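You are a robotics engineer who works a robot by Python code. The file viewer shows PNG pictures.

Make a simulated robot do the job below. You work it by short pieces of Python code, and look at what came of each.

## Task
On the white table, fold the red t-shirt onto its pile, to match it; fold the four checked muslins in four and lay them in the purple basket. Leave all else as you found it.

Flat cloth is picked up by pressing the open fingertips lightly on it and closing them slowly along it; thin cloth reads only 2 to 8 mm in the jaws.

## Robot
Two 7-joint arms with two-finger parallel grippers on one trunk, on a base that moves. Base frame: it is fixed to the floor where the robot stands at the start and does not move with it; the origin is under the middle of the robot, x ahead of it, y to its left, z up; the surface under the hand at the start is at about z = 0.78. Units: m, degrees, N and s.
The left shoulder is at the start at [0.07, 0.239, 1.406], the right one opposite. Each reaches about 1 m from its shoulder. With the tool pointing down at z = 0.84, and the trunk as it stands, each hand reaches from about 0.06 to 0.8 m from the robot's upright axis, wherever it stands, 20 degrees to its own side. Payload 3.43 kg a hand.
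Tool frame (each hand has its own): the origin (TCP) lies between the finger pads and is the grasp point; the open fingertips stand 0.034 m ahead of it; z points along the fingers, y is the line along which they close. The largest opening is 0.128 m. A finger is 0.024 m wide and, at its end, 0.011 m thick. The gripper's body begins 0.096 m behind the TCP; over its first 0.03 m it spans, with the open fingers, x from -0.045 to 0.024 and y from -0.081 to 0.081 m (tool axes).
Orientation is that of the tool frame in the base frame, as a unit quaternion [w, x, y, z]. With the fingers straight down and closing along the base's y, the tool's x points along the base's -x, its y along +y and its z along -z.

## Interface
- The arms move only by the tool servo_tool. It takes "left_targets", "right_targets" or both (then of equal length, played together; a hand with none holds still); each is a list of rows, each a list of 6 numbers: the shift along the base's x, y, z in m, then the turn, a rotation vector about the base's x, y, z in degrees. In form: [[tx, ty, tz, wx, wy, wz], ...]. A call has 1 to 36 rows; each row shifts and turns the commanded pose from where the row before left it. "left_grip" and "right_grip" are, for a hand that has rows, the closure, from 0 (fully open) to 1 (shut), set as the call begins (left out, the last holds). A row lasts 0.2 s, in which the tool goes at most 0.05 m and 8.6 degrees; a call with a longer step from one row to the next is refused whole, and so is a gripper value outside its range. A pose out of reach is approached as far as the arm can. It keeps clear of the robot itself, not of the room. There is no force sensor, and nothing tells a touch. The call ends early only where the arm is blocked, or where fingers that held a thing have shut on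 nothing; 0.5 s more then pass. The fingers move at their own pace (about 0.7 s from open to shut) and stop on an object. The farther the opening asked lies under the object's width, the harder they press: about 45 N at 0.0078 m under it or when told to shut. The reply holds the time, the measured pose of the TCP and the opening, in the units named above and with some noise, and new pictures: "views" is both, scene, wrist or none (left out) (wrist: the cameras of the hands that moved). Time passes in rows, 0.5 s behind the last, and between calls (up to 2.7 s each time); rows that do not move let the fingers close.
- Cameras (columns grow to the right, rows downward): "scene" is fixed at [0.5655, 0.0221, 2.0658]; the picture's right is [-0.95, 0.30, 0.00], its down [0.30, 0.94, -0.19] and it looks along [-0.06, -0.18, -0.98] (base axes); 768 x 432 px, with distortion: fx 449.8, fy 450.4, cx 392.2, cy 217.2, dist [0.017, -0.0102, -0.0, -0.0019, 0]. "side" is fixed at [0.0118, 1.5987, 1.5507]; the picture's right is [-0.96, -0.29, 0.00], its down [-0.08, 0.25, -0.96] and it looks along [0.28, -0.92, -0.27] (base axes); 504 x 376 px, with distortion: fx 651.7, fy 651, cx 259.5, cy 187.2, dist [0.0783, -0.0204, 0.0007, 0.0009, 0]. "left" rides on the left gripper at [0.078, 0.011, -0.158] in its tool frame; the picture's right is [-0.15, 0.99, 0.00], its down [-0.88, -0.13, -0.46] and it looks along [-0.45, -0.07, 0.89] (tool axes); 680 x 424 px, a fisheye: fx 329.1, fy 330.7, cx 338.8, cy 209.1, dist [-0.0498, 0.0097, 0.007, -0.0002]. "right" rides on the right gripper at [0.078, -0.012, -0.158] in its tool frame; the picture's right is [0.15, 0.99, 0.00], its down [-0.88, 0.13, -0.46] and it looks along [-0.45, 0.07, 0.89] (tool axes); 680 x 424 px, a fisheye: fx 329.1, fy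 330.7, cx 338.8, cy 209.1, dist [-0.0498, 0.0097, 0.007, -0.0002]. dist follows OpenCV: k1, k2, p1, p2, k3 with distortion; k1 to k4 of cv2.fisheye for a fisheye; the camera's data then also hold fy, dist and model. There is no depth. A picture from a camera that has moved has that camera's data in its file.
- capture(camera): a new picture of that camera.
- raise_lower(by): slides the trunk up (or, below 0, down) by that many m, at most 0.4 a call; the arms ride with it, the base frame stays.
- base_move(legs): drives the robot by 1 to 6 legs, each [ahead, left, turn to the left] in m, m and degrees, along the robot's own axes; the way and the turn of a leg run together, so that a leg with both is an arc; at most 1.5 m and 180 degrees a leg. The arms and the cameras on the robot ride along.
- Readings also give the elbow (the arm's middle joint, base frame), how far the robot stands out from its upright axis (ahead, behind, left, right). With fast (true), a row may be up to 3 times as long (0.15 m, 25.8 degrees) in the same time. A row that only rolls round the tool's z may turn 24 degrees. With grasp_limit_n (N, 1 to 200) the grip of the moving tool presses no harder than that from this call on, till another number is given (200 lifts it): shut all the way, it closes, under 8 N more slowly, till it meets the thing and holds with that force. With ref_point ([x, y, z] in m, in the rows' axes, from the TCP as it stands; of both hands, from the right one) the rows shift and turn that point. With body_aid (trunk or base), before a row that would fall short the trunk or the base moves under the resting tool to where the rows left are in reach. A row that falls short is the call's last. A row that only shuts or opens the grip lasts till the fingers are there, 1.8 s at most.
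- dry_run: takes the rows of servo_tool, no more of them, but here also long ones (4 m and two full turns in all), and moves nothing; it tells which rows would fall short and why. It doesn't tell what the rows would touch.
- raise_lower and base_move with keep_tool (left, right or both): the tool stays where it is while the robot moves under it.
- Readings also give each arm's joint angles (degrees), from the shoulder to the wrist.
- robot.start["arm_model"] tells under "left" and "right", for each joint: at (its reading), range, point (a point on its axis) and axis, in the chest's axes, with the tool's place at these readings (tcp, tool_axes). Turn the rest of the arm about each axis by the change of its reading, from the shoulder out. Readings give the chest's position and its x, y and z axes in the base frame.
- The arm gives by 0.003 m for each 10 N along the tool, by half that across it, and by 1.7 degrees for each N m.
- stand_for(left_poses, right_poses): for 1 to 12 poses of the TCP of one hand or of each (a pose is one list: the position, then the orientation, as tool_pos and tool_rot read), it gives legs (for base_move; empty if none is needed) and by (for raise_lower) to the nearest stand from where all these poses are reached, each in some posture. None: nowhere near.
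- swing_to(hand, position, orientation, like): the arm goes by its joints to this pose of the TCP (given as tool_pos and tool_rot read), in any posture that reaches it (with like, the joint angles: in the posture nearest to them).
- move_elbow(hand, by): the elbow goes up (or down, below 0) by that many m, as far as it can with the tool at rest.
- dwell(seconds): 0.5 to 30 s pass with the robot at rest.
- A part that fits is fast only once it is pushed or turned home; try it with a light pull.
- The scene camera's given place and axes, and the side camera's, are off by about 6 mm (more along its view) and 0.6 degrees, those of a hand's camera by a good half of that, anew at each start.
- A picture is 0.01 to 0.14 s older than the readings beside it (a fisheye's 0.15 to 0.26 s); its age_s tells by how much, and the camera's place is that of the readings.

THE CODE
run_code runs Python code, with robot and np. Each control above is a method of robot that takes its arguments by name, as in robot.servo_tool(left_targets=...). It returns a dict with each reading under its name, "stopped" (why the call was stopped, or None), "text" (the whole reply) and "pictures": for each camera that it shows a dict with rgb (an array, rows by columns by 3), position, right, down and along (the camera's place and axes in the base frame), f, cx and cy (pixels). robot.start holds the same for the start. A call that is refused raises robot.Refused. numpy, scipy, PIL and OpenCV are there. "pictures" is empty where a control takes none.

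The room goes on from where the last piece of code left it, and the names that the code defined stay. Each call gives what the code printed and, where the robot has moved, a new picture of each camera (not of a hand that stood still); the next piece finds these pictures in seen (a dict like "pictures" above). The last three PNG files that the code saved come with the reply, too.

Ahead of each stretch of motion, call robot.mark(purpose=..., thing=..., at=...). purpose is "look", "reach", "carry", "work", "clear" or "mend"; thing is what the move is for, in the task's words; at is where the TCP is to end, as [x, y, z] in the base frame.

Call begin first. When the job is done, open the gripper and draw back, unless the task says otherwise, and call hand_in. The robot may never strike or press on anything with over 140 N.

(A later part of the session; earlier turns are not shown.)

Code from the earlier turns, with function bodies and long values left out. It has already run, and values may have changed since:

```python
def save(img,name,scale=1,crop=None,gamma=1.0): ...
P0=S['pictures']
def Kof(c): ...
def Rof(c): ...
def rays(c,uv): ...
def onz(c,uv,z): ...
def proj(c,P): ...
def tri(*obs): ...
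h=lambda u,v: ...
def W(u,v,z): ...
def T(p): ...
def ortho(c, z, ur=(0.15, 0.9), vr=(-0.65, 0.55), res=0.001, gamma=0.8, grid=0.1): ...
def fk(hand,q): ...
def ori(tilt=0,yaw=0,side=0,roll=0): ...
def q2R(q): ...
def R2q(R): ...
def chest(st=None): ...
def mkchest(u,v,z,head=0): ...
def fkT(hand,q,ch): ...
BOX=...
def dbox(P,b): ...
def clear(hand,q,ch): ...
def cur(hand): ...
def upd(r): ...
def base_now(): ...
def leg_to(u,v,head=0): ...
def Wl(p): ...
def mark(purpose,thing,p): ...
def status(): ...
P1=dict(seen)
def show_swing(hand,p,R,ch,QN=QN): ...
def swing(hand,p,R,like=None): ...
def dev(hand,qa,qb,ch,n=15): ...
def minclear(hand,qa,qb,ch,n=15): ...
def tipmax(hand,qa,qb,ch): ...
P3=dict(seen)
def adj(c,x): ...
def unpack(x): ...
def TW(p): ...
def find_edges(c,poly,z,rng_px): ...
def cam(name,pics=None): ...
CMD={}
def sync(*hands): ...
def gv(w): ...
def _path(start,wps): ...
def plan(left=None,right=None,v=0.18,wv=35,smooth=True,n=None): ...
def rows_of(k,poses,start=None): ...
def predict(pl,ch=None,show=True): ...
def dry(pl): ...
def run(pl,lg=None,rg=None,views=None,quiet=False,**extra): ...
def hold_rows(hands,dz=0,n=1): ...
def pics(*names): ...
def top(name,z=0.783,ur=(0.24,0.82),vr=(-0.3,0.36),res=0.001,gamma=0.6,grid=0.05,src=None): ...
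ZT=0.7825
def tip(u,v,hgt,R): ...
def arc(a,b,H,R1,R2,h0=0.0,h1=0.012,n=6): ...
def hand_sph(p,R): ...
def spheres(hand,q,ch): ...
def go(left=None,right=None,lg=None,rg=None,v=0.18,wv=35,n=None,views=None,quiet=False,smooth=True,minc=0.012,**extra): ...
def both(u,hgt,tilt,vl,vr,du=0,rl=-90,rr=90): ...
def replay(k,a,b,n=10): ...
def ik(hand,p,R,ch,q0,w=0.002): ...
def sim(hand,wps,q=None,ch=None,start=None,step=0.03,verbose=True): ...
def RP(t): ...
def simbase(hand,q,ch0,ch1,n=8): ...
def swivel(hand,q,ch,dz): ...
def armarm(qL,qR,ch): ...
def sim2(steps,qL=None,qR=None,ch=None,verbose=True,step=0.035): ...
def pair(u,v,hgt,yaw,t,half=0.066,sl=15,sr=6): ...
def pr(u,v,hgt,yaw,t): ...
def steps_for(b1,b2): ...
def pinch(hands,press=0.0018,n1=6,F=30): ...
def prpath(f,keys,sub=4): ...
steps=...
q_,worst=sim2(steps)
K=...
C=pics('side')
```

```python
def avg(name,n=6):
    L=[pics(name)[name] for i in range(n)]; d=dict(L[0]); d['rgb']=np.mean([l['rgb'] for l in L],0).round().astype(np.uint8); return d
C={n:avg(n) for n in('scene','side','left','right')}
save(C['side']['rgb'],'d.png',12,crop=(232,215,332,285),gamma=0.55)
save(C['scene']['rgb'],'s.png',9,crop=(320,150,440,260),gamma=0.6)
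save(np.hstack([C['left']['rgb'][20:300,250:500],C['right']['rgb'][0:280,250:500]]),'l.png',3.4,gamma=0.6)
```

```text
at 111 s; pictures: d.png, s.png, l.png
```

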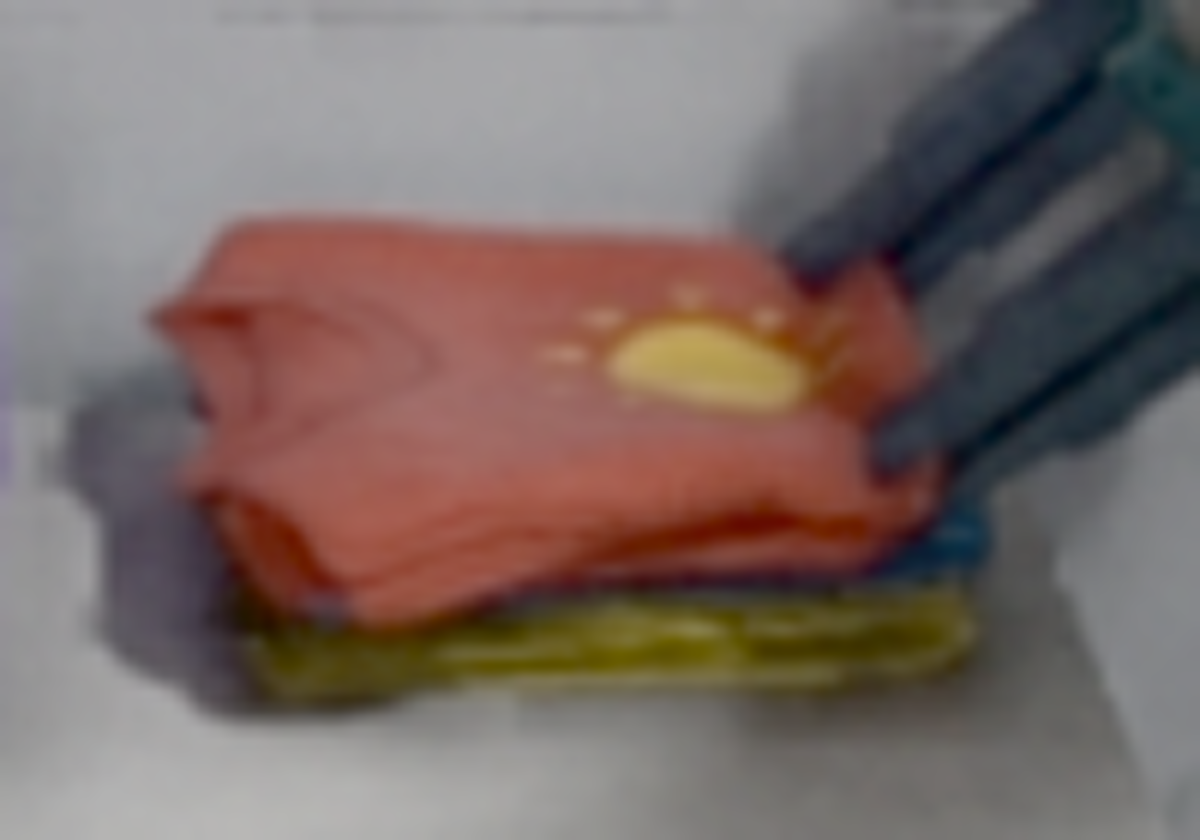

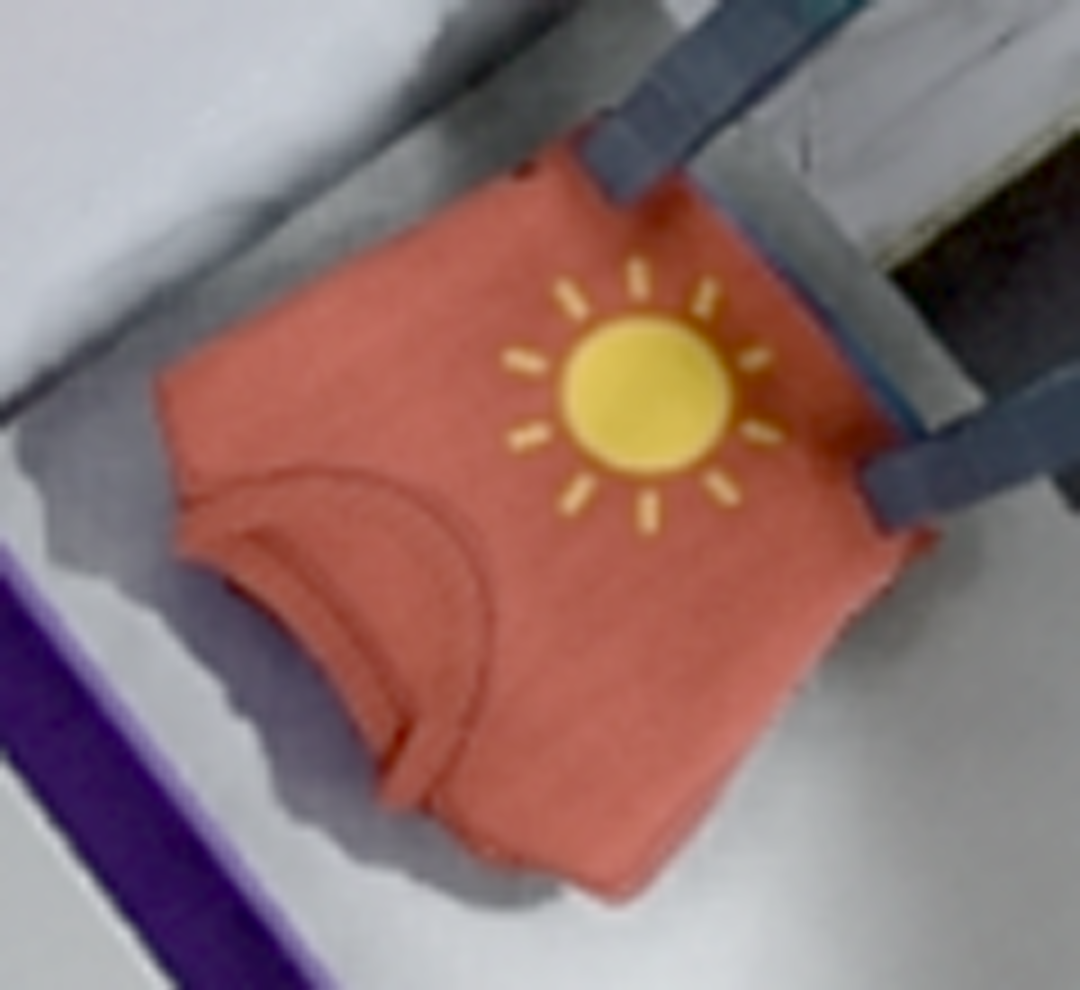

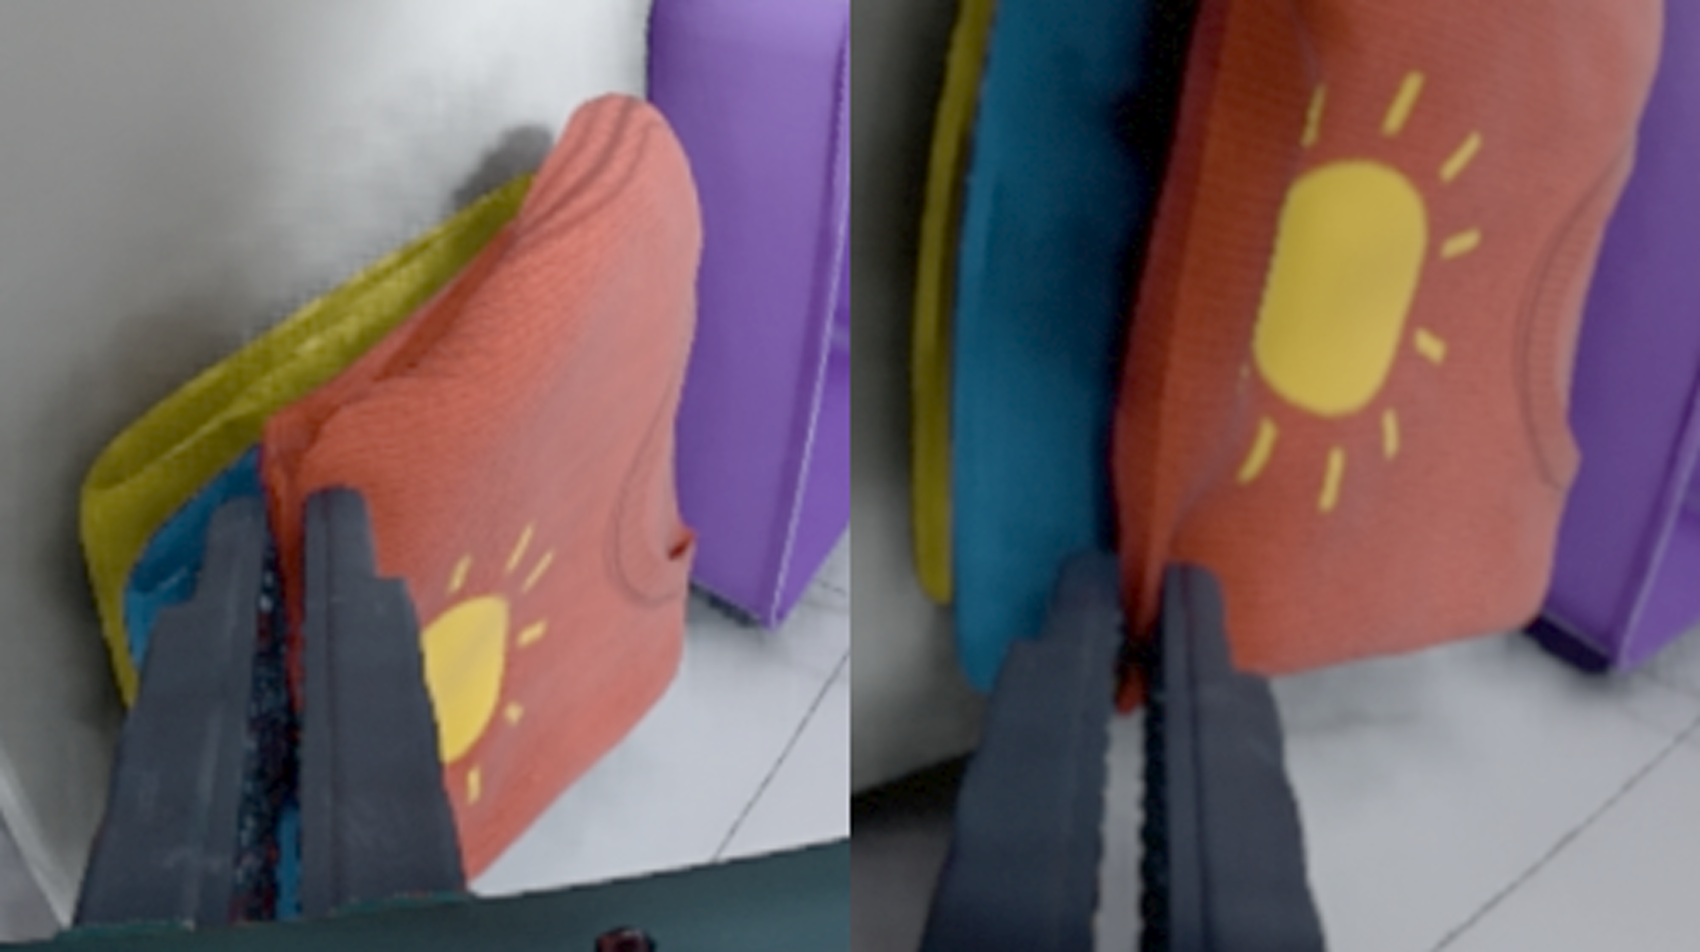

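```python
def pr2(u,v,hgt,yaw,t,sl,sr,half): return pair(u,v,hgt,yaw,t,half=half,sl=sl,sr=sr)
K=[(0.310,-0.423,0.048,2,45,19,6,0.067),(0.345,-0.422,0.10,2,45,19,6,0.067),(0.41,-0.421,0.17,2,40,24,6,0.066),(0.465,-0.419,0.232,2,30,40,4,0.063)]
d=prpath(pr2,K,3)
q_,worst=sim2([('m',l,r) for l,r in zip(d['left'],d['right'])],verbose=False);print(worst)
if min(worst.values())>0.008:
    mark('mend','red t-shirt',d['right'][-1][0])
    go(**d,v=0.10,wv=30)
    C={n:avg(n,3) for n in('scene','side')}
    save(C['side']['rgb'],'d.png',8,crop=(210,160,332,285),gamma=0.55)
    save(C['scene']['rgb'],'s.png',8,crop=(300,150,440,280),gamma=0.6)
```

```text
{'lshelf': 0.086, 'lback': 0.322, 'lwall': 0.196, 'ltable': 0.126, 'llid': 0.253, 'ltray': 0.327, 'rshelf': 0.093, 'rback': 0.333, 'rwall': 0.028, 'rtable': 0.131, 'rlid': 0.768, 'rtray': 0.74, 'arms': 0.02, 'body': 0.071, '-err': 0.05}
clearance {('right', 'wall'): 0.028}
left [ 0.4504 -0.3333  1.0376] err mm [1.3 1.4 0.5] deg 0.3 w 0.0051 q [ 69.   9. -90.  78.  32. -47.  13.] elb [0.34 0.15 1.25]
right [ 0.4502 -0.4786  1.0442] err mm [0.  1.5 0.3] deg 0.1 w 0.0059 q [ 50.  22. -31.  71.  38. -78.  85.] elb [ 0.   -0.42  1.17]
at 115 s; pictures: scene, right, left, side, d.png, s.png
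```

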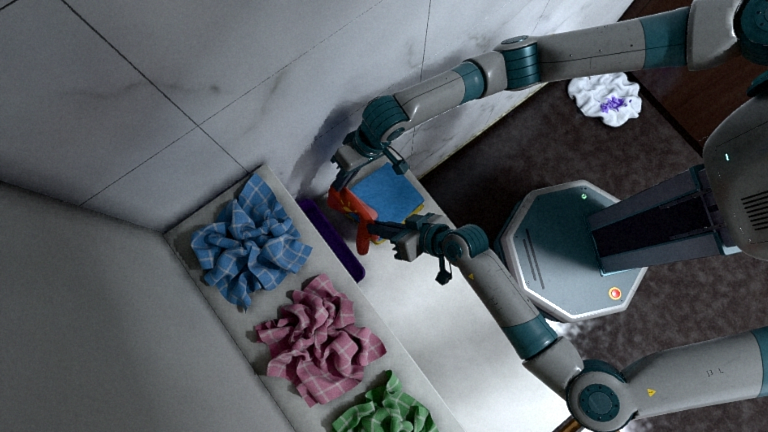

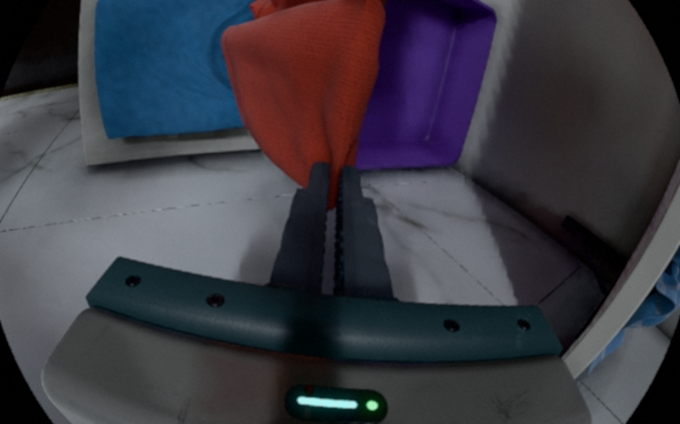

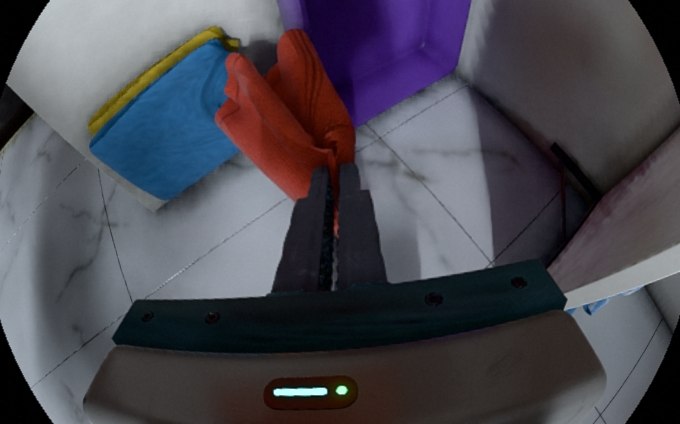

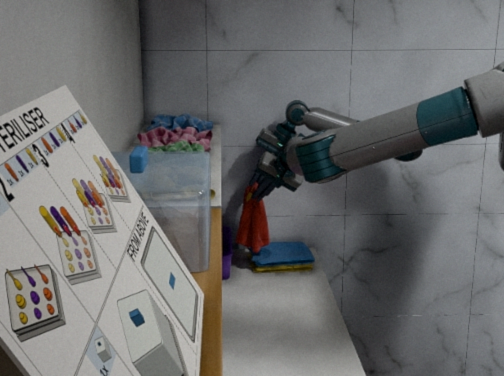

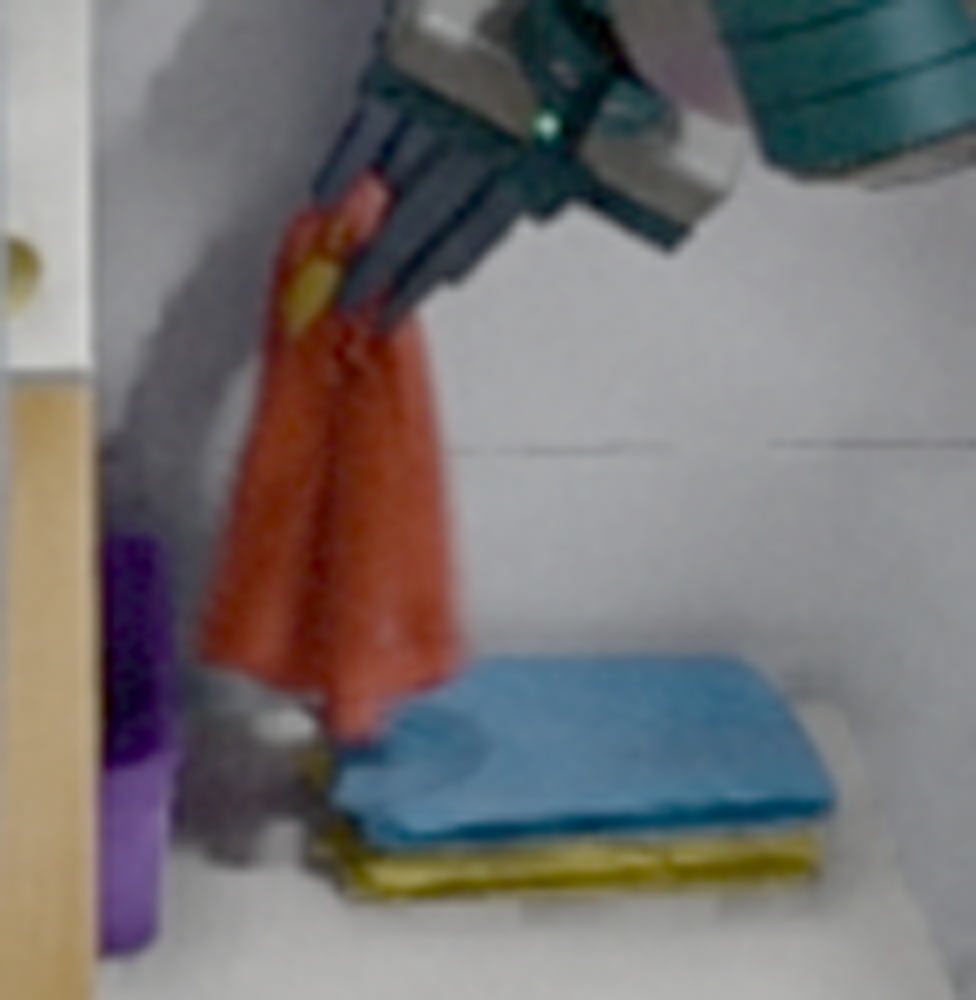

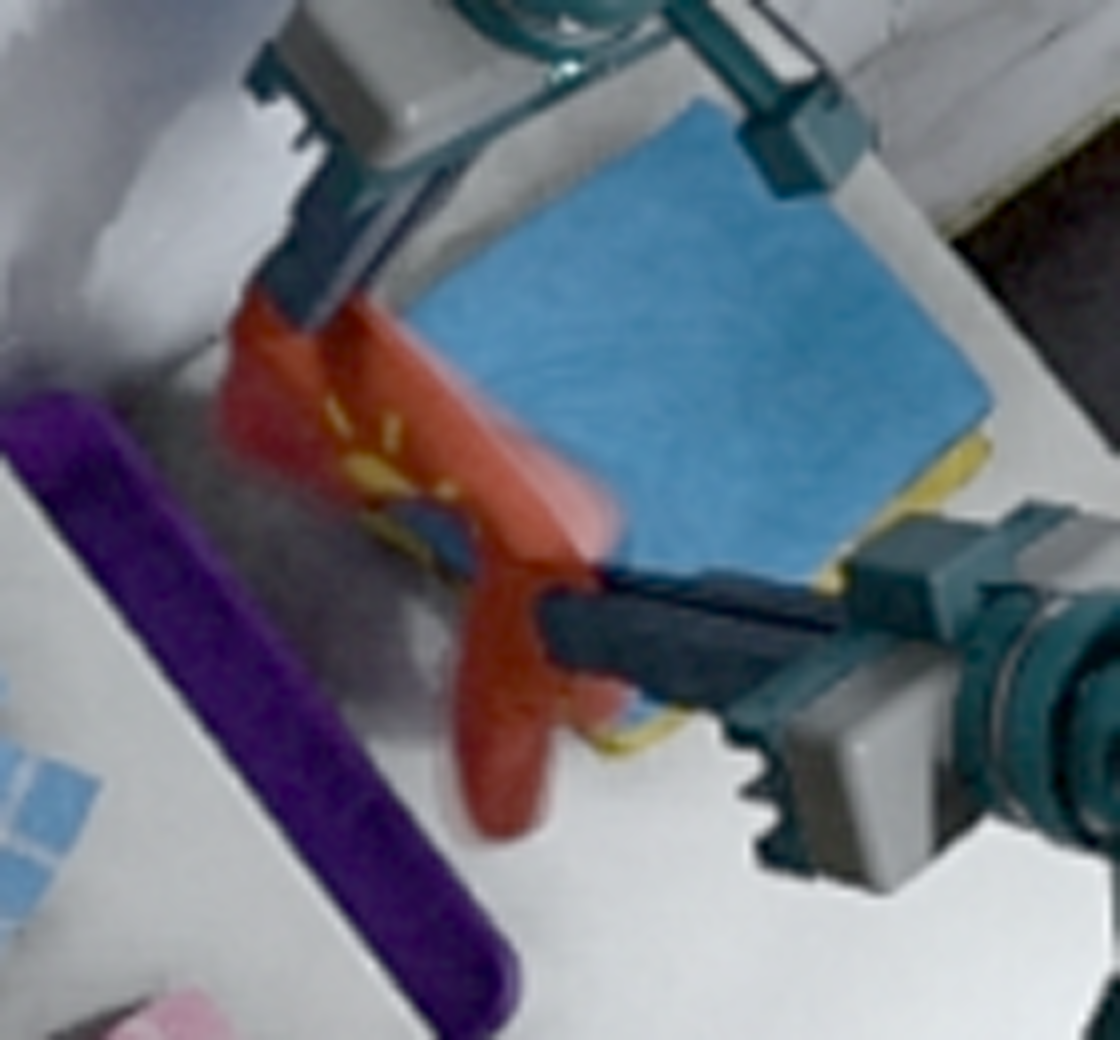

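```python
K=[(0.465,-0.419,0.232,2,30),(0.49,-0.419,0.197,2,35),(0.455,-0.419,0.178,2,40),(0.40,-0.419,0.146,2,43),(0.342,-0.42,0.09,2,45),(0.305,-0.421,0.05,2,45)]
K=[k+(40,4,0.063) for k in K]
d=prpath(pr2,K,2)
mark('carry','red t-shirt',d['right'][-1][0])
go(**d,v=0.09,wv=30)
C={n:avg(n,3) for n in('scene','side')}
save(C['side']['rgb'],'d.png',12,crop=(232,215,332,285),gamma=0.55)
save(np.hstack([ortho(cam('scene',s_),z_,ur=(0.22,0.58),vr=(-0.58,-0.26),res=0.0007,gamma=0.55,grid=0.05) for s_,z_ in ((C,0.83),(P1,0.81))]),'o.png')
```

```text
clearance {('right', 'wall'): 0.025}
left [ 0.2844 -0.335   0.852 ] err mm [0.7 1.8 1.1] deg 0.1 w 0.0051 q [ 45.  -1. -97.  72. -14. -56.  31.] elb [0.22 0.12 1.1 ]
right [ 0.2835 -0.4805  0.8575] err mm [0.3 1.9 1. ] deg 0.3 w 0.0059 q [ 15.  33. -23.  86.  41. -44.  80.] elb [-0.22 -0.4   1.06]
at 120 s; pictures: scene, right, left, side, d.png, o.png
```

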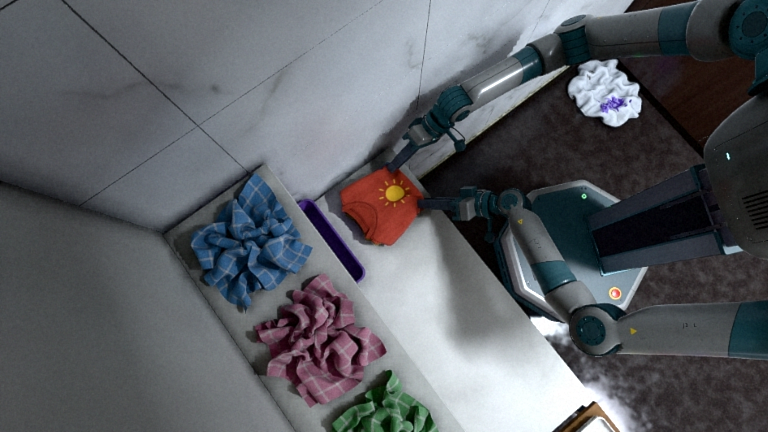

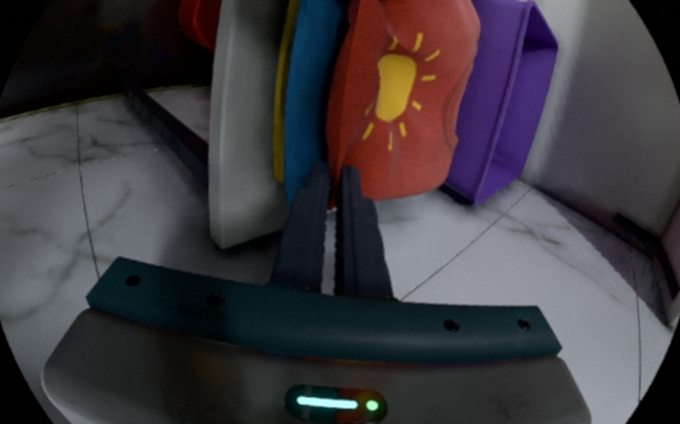

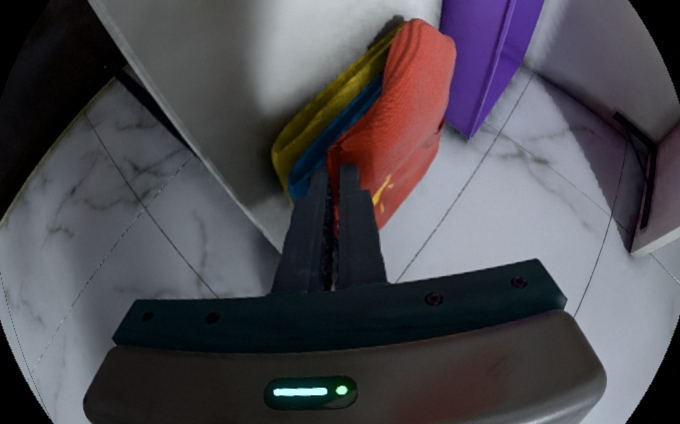

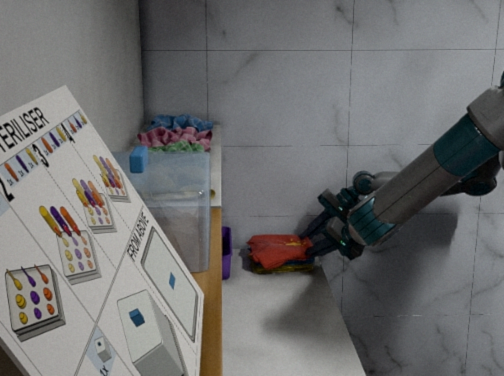

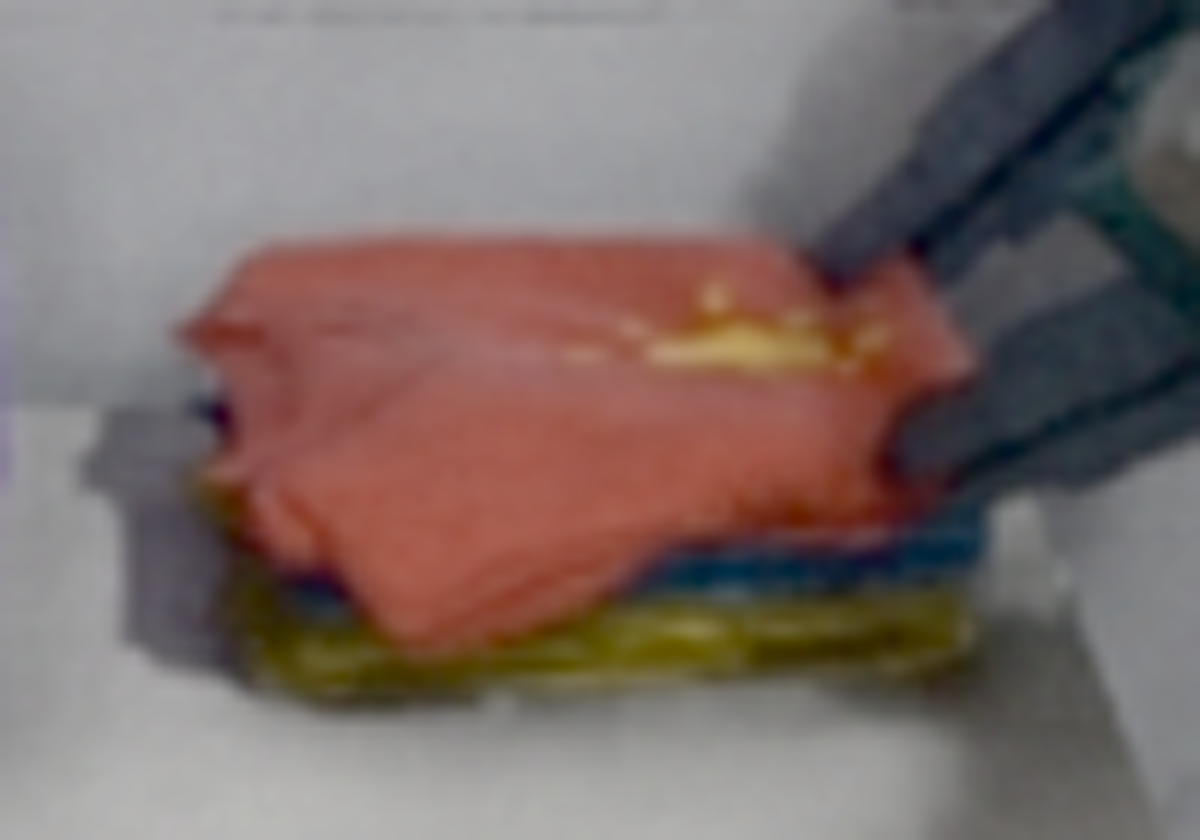

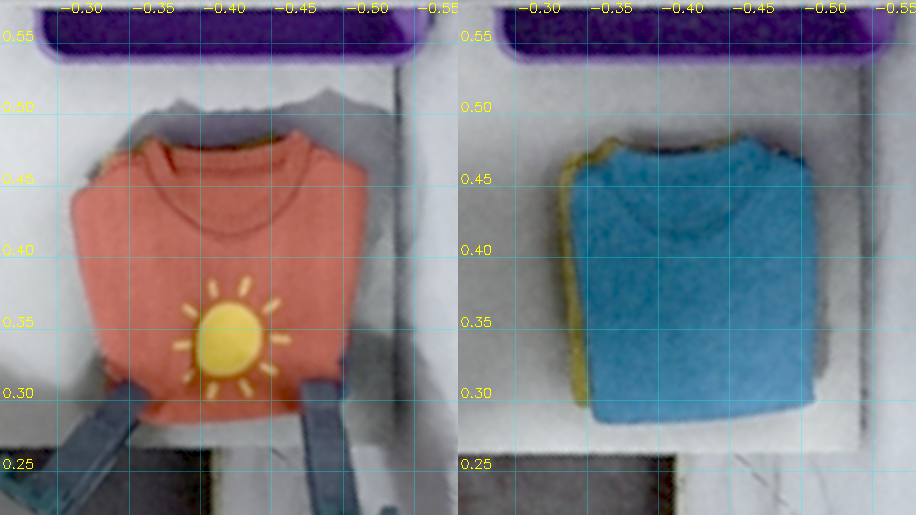

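```python
def back(k,d,dz=0): return (CMD[k][0]-d*CMD[k][1][:,2]+np.array([0,0,dz]),CMD[k][1])
mark('clear','red t-shirt',back('right',0.06)[0])
run(hold_rows(('left','right'),0.003,1),lg=0.02,rg=0.02,quiet=True)
go(left=[(CMD['left'][0]+[-0.035,0.02,0.012],None),(CMD['left'][0]+[-0.05,0.07,0.06],None)],right=[(CMD['right'][0]+[-0.04,0.0,0.012],None),(CMD['right'][0]+[-0.055,0.035,0.06],None)],v=0.10)
C={n:avg(n,3) for n in('scene','side')}
save(C['side']['rgb'],'d.png',12,crop=(232,215,332,285),gamma=0.55)
save(np.hstack([ortho(cam('scene',s_),z_,ur=(0.22,0.58),vr=(-0.58,-0.26),res=0.0007,gamma=0.55,grid=0.05) for s_,z_ in ((C,0.825),(P1,0.81))]),'o.png')
```

```text
clearance {('right', 'wall'): 0.025}
left [ 0.2343 -0.2655  0.914 ] err mm [0.7 1.3 0.1] deg 0.1 w 0.0201 q [ 44.   8. -97.  98. -14. -72.  27.] elb [0.25 0.18 1.1 ]
right [ 0.228  -0.4465  0.9196] err mm [-0.2  1.   0.1] deg 0.3 w 0.0199 q [  7.  38. -19. 106.  36. -53.  90.] elb [-0.28 -0.41  1.07]
at 123 s; pictures: scene, right, left, side, d.png, o.png
```

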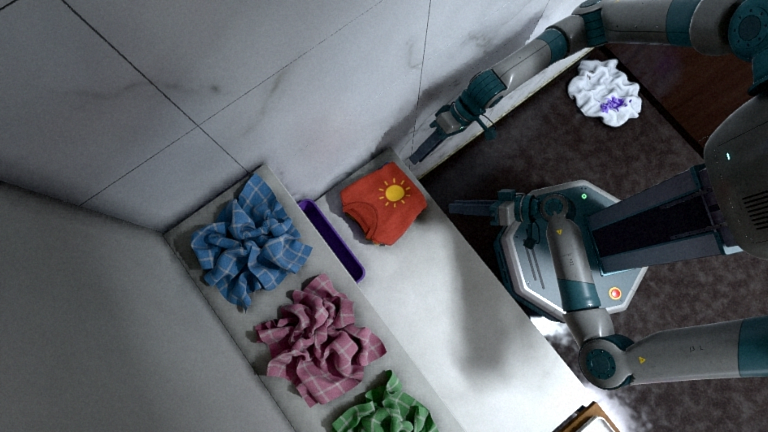

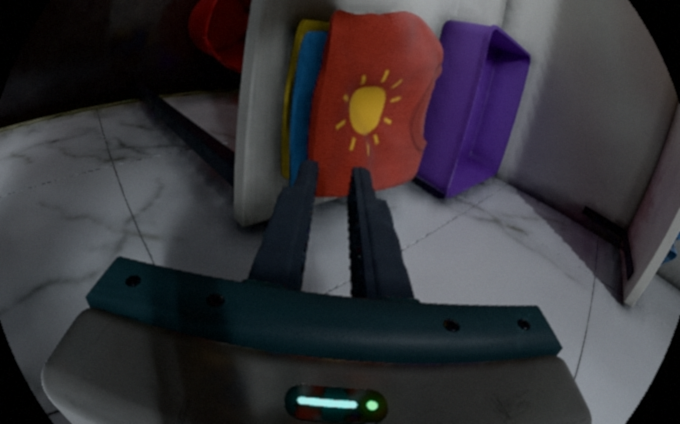

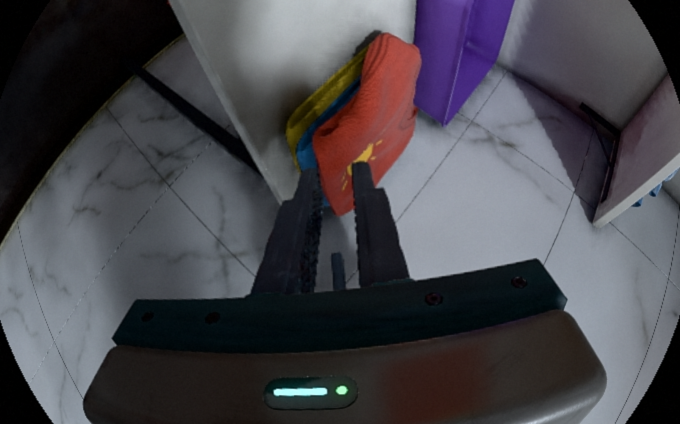

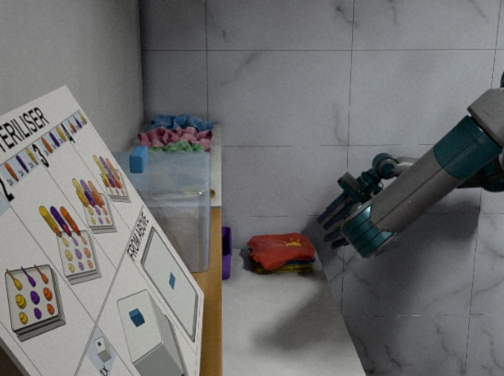

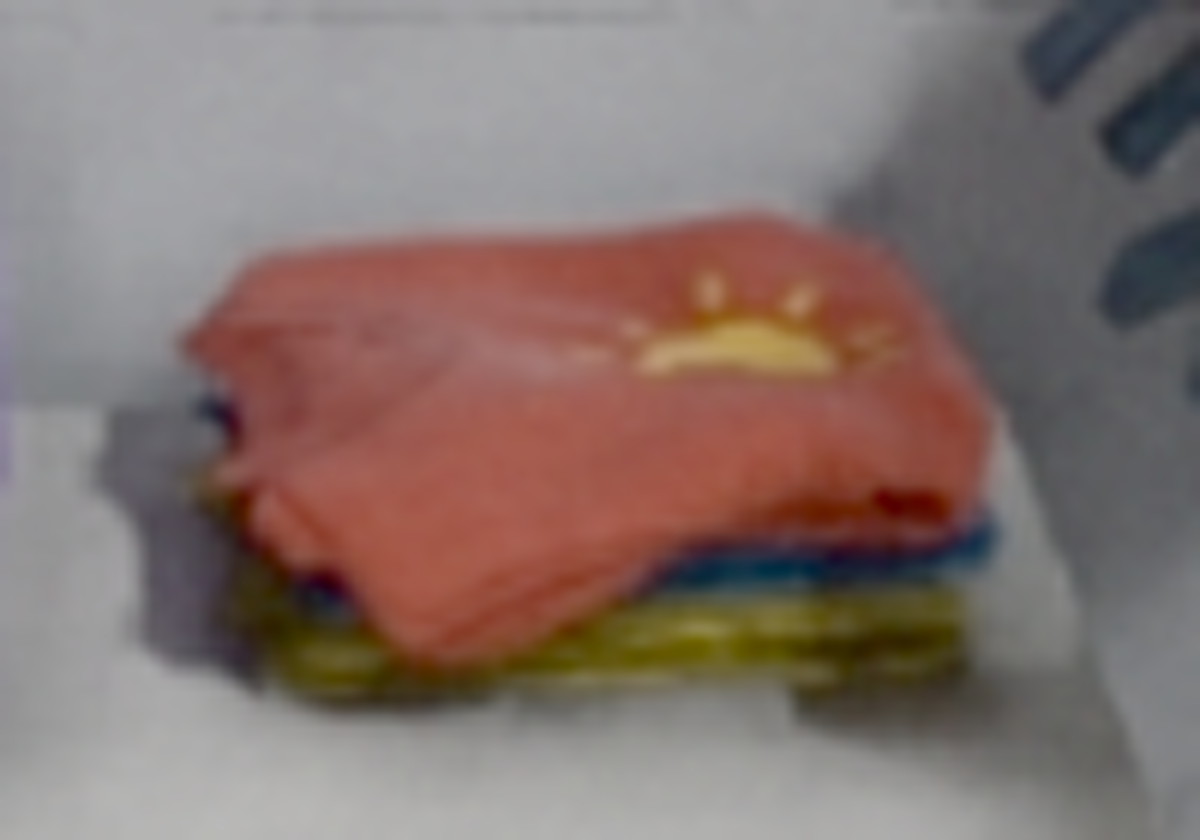

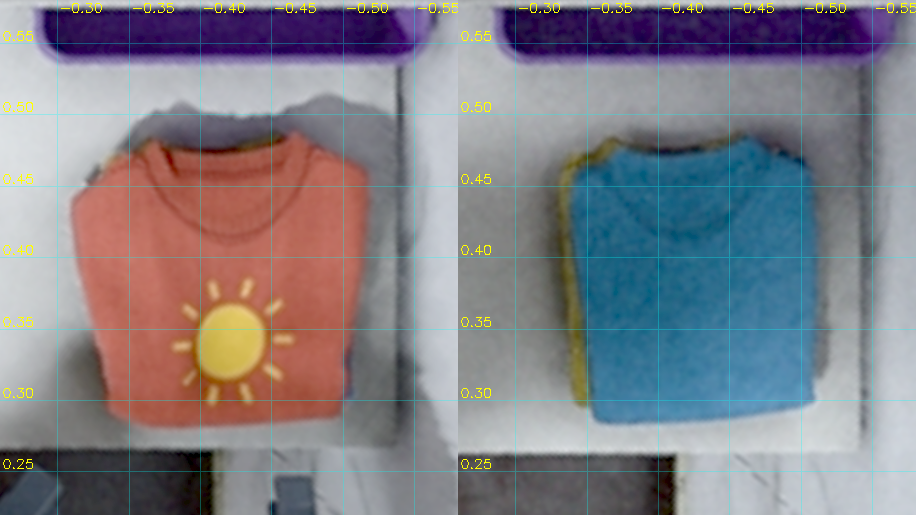

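```python
print('shelf corners',T(tri((cam('scene',P1),(264.5,164)),(cam('side',P1),(220.5,124.5)))[0]),T(tri((cam('left',P0),h(1106,121)),(cam('left',P3),(371,202.5)),(cam('left',P1),(266,216)))[0]))
a=ortho(cam('left',P0),1.205,ur=(0.54,0.82),vr=(-0.15,0.36),res=0.0004,gamma=0.8,grid=0.05)
b=ortho(cam('left',P3),1.205,ur=(0.54,0.82),vr=(-0.15,0.36),res=0.0004,gamma=0.8,grid=0.05)
save(np.vstack([a,b]),'m.png')
save(ortho(cam('scene',C),1.205,ur=(0.54,0.82),vr=(-0.56,0.06),res=0.0004,gamma=0.6,grid=0.05),'s.png')
def tz(u,v,z,R): return (np.array([u,v,z])-0.034*R[:,2],R)
for rl,rr,tl in((-90,90,0),(0,0,30)):
    print('rolls',rl,rr)
    def hp(u,z,t,vl,vr): return ('m',tz(u,vl,z,ori(t,0,0,rl)),tz(u,vr,z,ori(t,0,0,rr)))
    sim2([('b',mkchest(-0.198,0.097,1.455,-25),False),('b',mkchest(-0.17,0.09,1.455,0),False),hp(0.47,1.12,35,0.12,-0.12),hp(0.50,1.28,25,0.1,-0.085),hp(0.62,1.27,tl,0.1,-0.085),hp(0.62,1.205,tl,0.1,-0.085),hp(0.56,1.33,30,0.2,-0.14),hp(0.50,1.25,35,0.21,-0.13),hp(0.50,1.15,35,0.21,-0.13),hp(0.33,0.97,25,0.21,-0.13),hp(0.51,0.80,-10,0.21,-0.13)])
```

```text
shelf corners [ 0.5668 -0.5518  1.1908] [0.5673 0.3369 1.1899]
rolls -90 90
b L [ 0.23 -0.27  0.97] [ 44   8 -97  98 -14 -72  27] [0.24 0.18 1.15] R [ 0.22 -0.45  0.97] [  7  38 -19 106  36 -53  90] [-0.28 -0.41  1.12] {}
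b L [ 0.37 -0.06  0.97] [ 44   8 -97  98 -14 -72  27] [0.19 0.35 1.15] R [ 0.44 -0.22  0.97] [  7  38 -19 106  36 -53  90] [-0.03 -0.41  1.12] {}
m L [0.45 0.12 1.15] [ 71  22 -86 113  38 -94  -2] [0.29 0.46 1.33] R [ 0.45 -0.12  1.15] [ 59  44 -69 122  37 -88 -20] [ 0.18 -0.43  1.3 ] {'rwall': 0.028}
m L [0.49 0.1  1.31] [  85   16  -73  100   63 -102  -13] [0.32 0.42 1.43] R [ 0.49 -0.09  1.31] [  78   35  -62  110   63 -104  -26] [ 0.26 -0.37  1.39] {}
m L [0.62 0.1  1.3 ] [  93   -8  -71   22   73 -100  -61] [0.31 0.24 1.49] R [ 0.62 -0.09  1.3 ] [  88   13  -65   45   71 -106  -61] [ 0.32 -0.22  1.46] {}
m L [0.62 0.1  1.24] [ 88  -6 -72  27  72 -96 -58] [0.32 0.25 1.45] R [ 0.62 -0.08  1.24] [  83   14  -65   48   69 -102  -60] [ 0.32 -0.22  1.42] {}
m L [0.54 0.2  1.36] [ 86  26 -68  98  61 -99 -26] [0.29 0.49 1.44] R [ 0.54 -0.14  1.36] [  80   37  -58  101   61 -100  -37] [ 0.25 -0.39  1.41] {}
m L [0.48 0.21 1.28] [ 77  32 -71 116  51 -98 -15] [0.27 0.53 1.38] R [ 0.48 -0.13  1.28] [ 70  43 -61 119  51 -97 -26] [ 0.21 -0.42  1.36] {}
m L [0.48 0.21 1.18] [ 69  32 -77 115  40 -91 -14] [0.25 0.53 1.33] R [ 0.48 -0.13  1.18] [ 61  44 -65 118  41 -88 -25] [ 0.19 -0.42  1.31] {}
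m L [0.32 0.21 1.  ] [ 51  35 -87 125  27 -91  -2] [0.18 0.55 1.22] R [ 0.32 -0.13  1.  ] [ 41  48 -75 128  27 -85 -14] [ 0.1  -0.45  1.23] {'rwall': 0.032}
m L [0.51 0.21 0.84] [ 58  -5 -75  10  69 -71 -75] [0.26 0.26 1.24] R [ 0.52 -0.13  0.83] [ 57   5 -69  15  66 -73 -80] [ 0.26 -0.15  1.23] {'lshelf': 0.037, 'rshelf': 0.037, '-err': -0.019}
rolls 0 0
b L [ 0.23 -0.27  0.97] [ 44   8 -97  98 -14 -72  27] [0.24 0.18 1.15] R [ 0.22 -0.45  0.97] [  7  38 -19 106  36 -53  90] [-0.28 -0.41  1.12] {}
b L [ 0.37 -0.06  0.97] [ 44   8 -97  98 -14 -72  27] [0.19 0.35 1.15] R [ 0.44 -0.22  0.97] [  7  38 -19 106  36 -53  90] [-0.03 -0.41  1.12] {}
m L [0.45 0.12 1.15] [  45   12  -53  113   16 -109   58] [0.21 0.39 1.17] R [ 0.45 -0.12  1.15] [ 43  37 -48 122  31 -97  56] [ 0.16 -0.39  1.21] {}
m L [0.49 0.1  1.31] [  79   14  -64  100   57 -109   73] [0.31 0.4  1.39] R [ 0.49 -0.09  1.31] [  73   32  -55  110   59 -109   61] [ 0.26 -0.36  1.36] {'arms': 0.019, '_p': (0, 8)}
m L [0.6 0.1 1.3] [ 81  10 -67  79  50 -95  59] [0.32 0.38 1.4 ] R [ 0.6  -0.09  1.3 ] [ 75  27 -58  89  51 -96  48] [ 0.28 -0.32  1.37] {'arms': 0.019, '_p': (1, 9)}
m L [0.6  0.1  1.23] [ 76  11 -69  80  46 -90  60] [0.31 0.38 1.36] R [ 0.6  -0.08  1.23] [ 70  28 -60  89  47 -91  49] [ 0.27 -0.32  1.34] {'arms': 0.019, '_p': (0, 8)}
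m L [0.54 0.2  1.36] [  83   24  -62   98   57 -103   61] [0.3  0.48 1.42] R [ 0.54 -0.14  1.36] [  77   36  -53  101   58 -103   51] [ 0.25 -0.38  1.4 ] {}
m L [0.48 0.21 1.28] [  73   30  -65  116   48 -102   72] [0.27 0.52 1.36] R [ 0.48 -0.13  1.28] [  66   41  -55  119   49 -100   61] [ 0.22 -0.41  1.34] {}
m L [0.48 0.21 1.18] [ 64  31 -71 115  38 -94  72] [0.25 0.53 1.3 ] R [ 0.48 -0.13  1.18] [ 57  42 -60 118  40 -91  62] [ 0.19 -0.42  1.29] {}
m L [0.32 0.21 1.  ] [ 46  34 -81 125  26 -94  84] [0.17 0.54 1.2 ] R [ 0.32 -0.13  1.  ] [ 36  47 -69 128  26 -87  72] [ 0.09 -0.44  1.21] {'rwall': 0.037}
m L [0.51 0.21 0.84] [ 58  -5 -70  10  64 -71  15] [0.26 0.26 1.24] R [ 0.52 -0.13  0.83] [ 57   4 -64  15  61 -73   9] [ 0.26 -0.15  1.23] {'lshelf': 0.037, 'rshelf': 0.037, '-err': -0.018}
at 123 s; pictures: m.png, s.png
```

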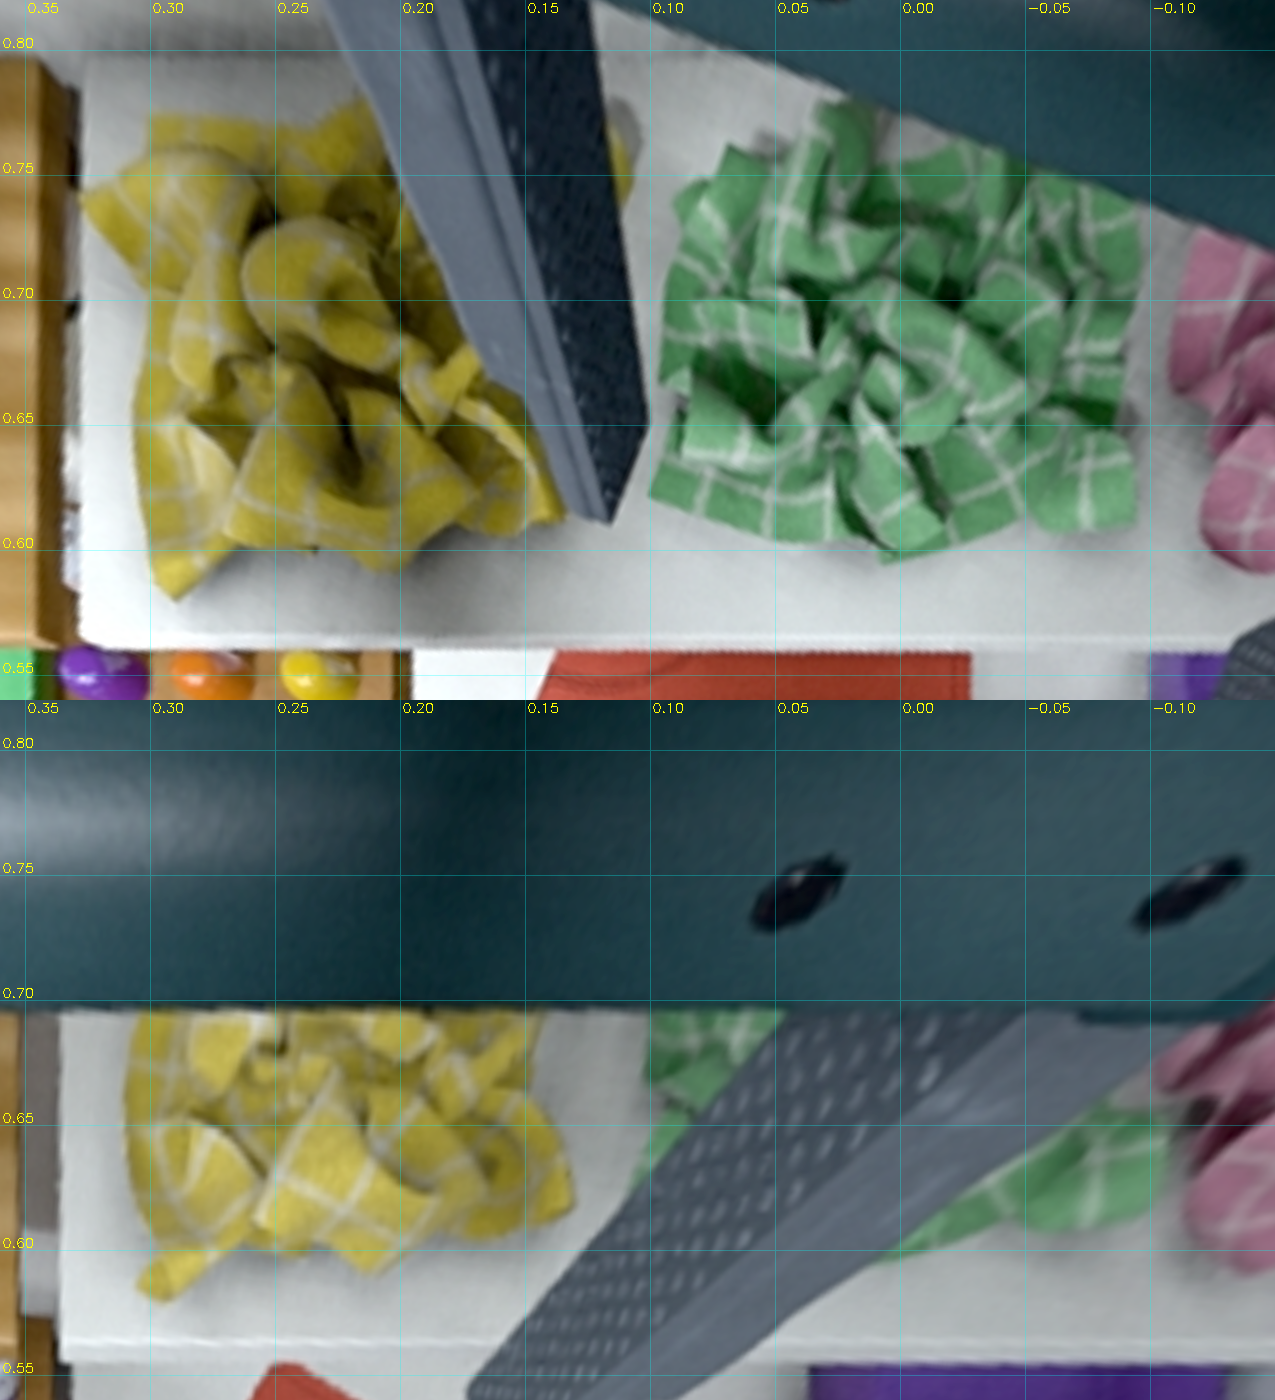

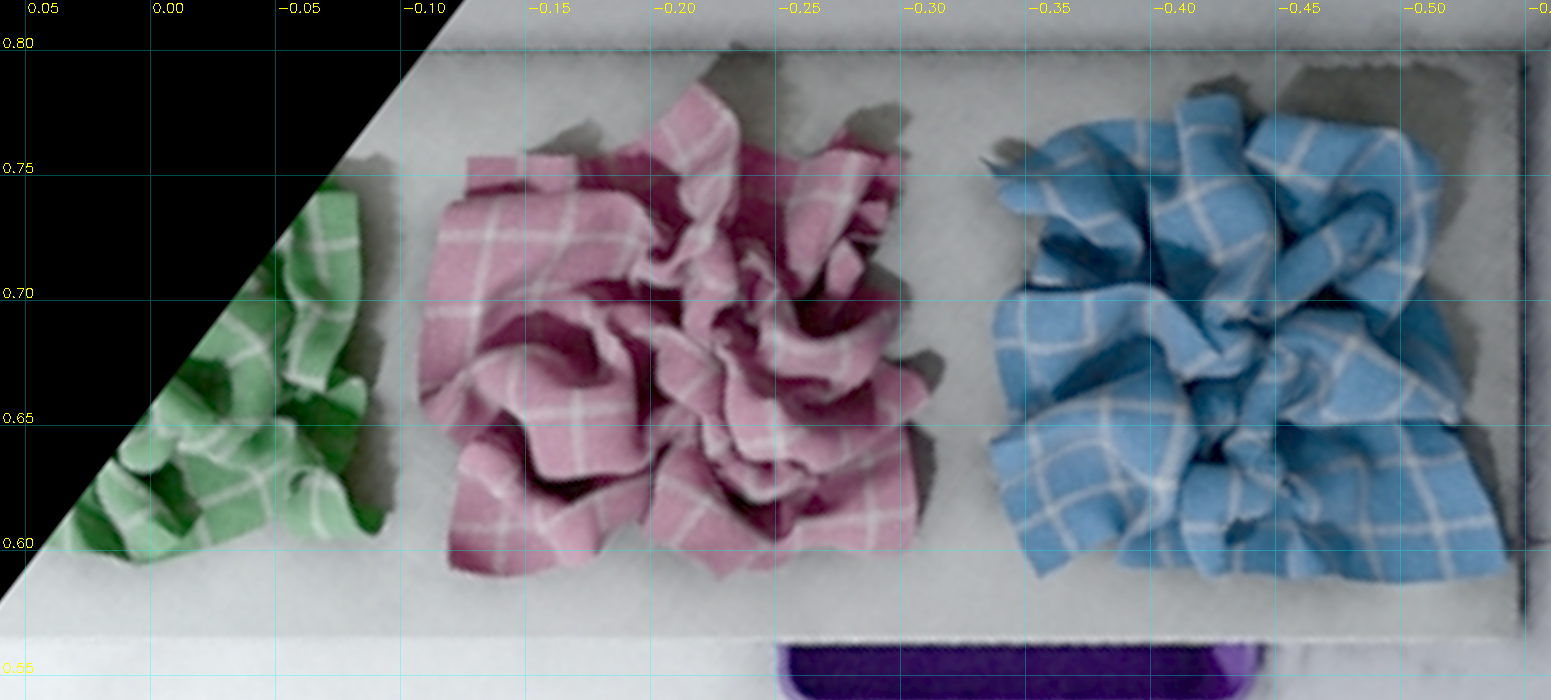

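```python
BOX['shelf']=((0.563,-0.6,1.165),(0.9,2.0,1.192)); ZS=1.191
def OL(t,y): return ori(t,-y)
def OR(t,y): return ori(t,y)
WL=[tz(0.42,0.06,1.05,ori(35,-30,0,-20)),tz(0.50,0.11,1.25,OL(35,25)),tz(0.585,0.10,1.27,OL(30,25))]
WR=[tz(0.45,-0.17,1.05,ori(40,10,0,-40)),tz(0.50,-0.11,1.25,OR(35,25)),tz(0.585,-0.09,1.27,OR(30,25))]
steps=[('b',mkchest(-0.2,0.12,1.405,0),False)]+[('m',l,r) for l,r in zip(WL,WR)]
q_,worst=sim2(steps)
if min(worst.values())>0.012:
    mark('reach','green checked muslin',WR[-1][0])
    upd(robot.base_move(legs=[leg_to(-0.2,0.12,0)])); sync()
    go(left=WL,right=WR,lg=0.036,rg=0.036,v=0.2,wv=40)
    C={n:avg(n,3) for n in('left','right','scene')}
    save(C['left']['rgb'],'l.png',3,crop=(130,30,560,320),gamma=0.8);save(C['right']['rgb'],'r.png',3,crop=(130,30,560,320),gamma=0.7)
```

```text
b L [ 0.34 -0.03  0.92] [ 44   8 -97  98 -14 -72  27] [0.16 0.38 1.1 ] R [ 0.41 -0.19  0.92] [  7  38 -19 106  36 -53  90] [-0.06 -0.38  1.07] {}
m L [0.4  0.07 1.08] [ 56  17 -70 111  34 -86  29] [0.22 0.46 1.18] R [ 0.43 -0.17  1.08] [ 29  45 -31 120  35 -80  74] [ 0.04 -0.41  1.14] {}
m L [0.48 0.12 1.28] [  71   15  -52  103   49 -101   42] [0.27 0.44 1.29] R [ 0.48 -0.12  1.28] [ 64  41 -40 109  62 -94  25] [ 0.18 -0.39  1.28] {}
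m L [0.57 0.11 1.3 ] [ 78   8 -52  78  52 -96  29] [0.29 0.39 1.34] R [ 0.57 -0.1   1.3 ] [ 74  31 -45  86  61 -96  15] [ 0.24 -0.32  1.32] {}
left [0.5707 0.1069 1.2984] err mm [ 1.2 -0.3 -1. ] deg 0.1 w 0.0363 q [ 77.   8. -51.  81.  51. -98.  30.] elb [0.29 0.4  1.33]
right [ 0.5704 -0.0973  1.2993] err mm [ 0.9 -0.2 -0.1] deg 0.3 w 0.0359 q [ 74.  32. -44.  89.  62. -96.  16.] elb [ 0.24 -0.33  1.32]
at 130 s; pictures: scene, right, left, side, l.png, r.png
```

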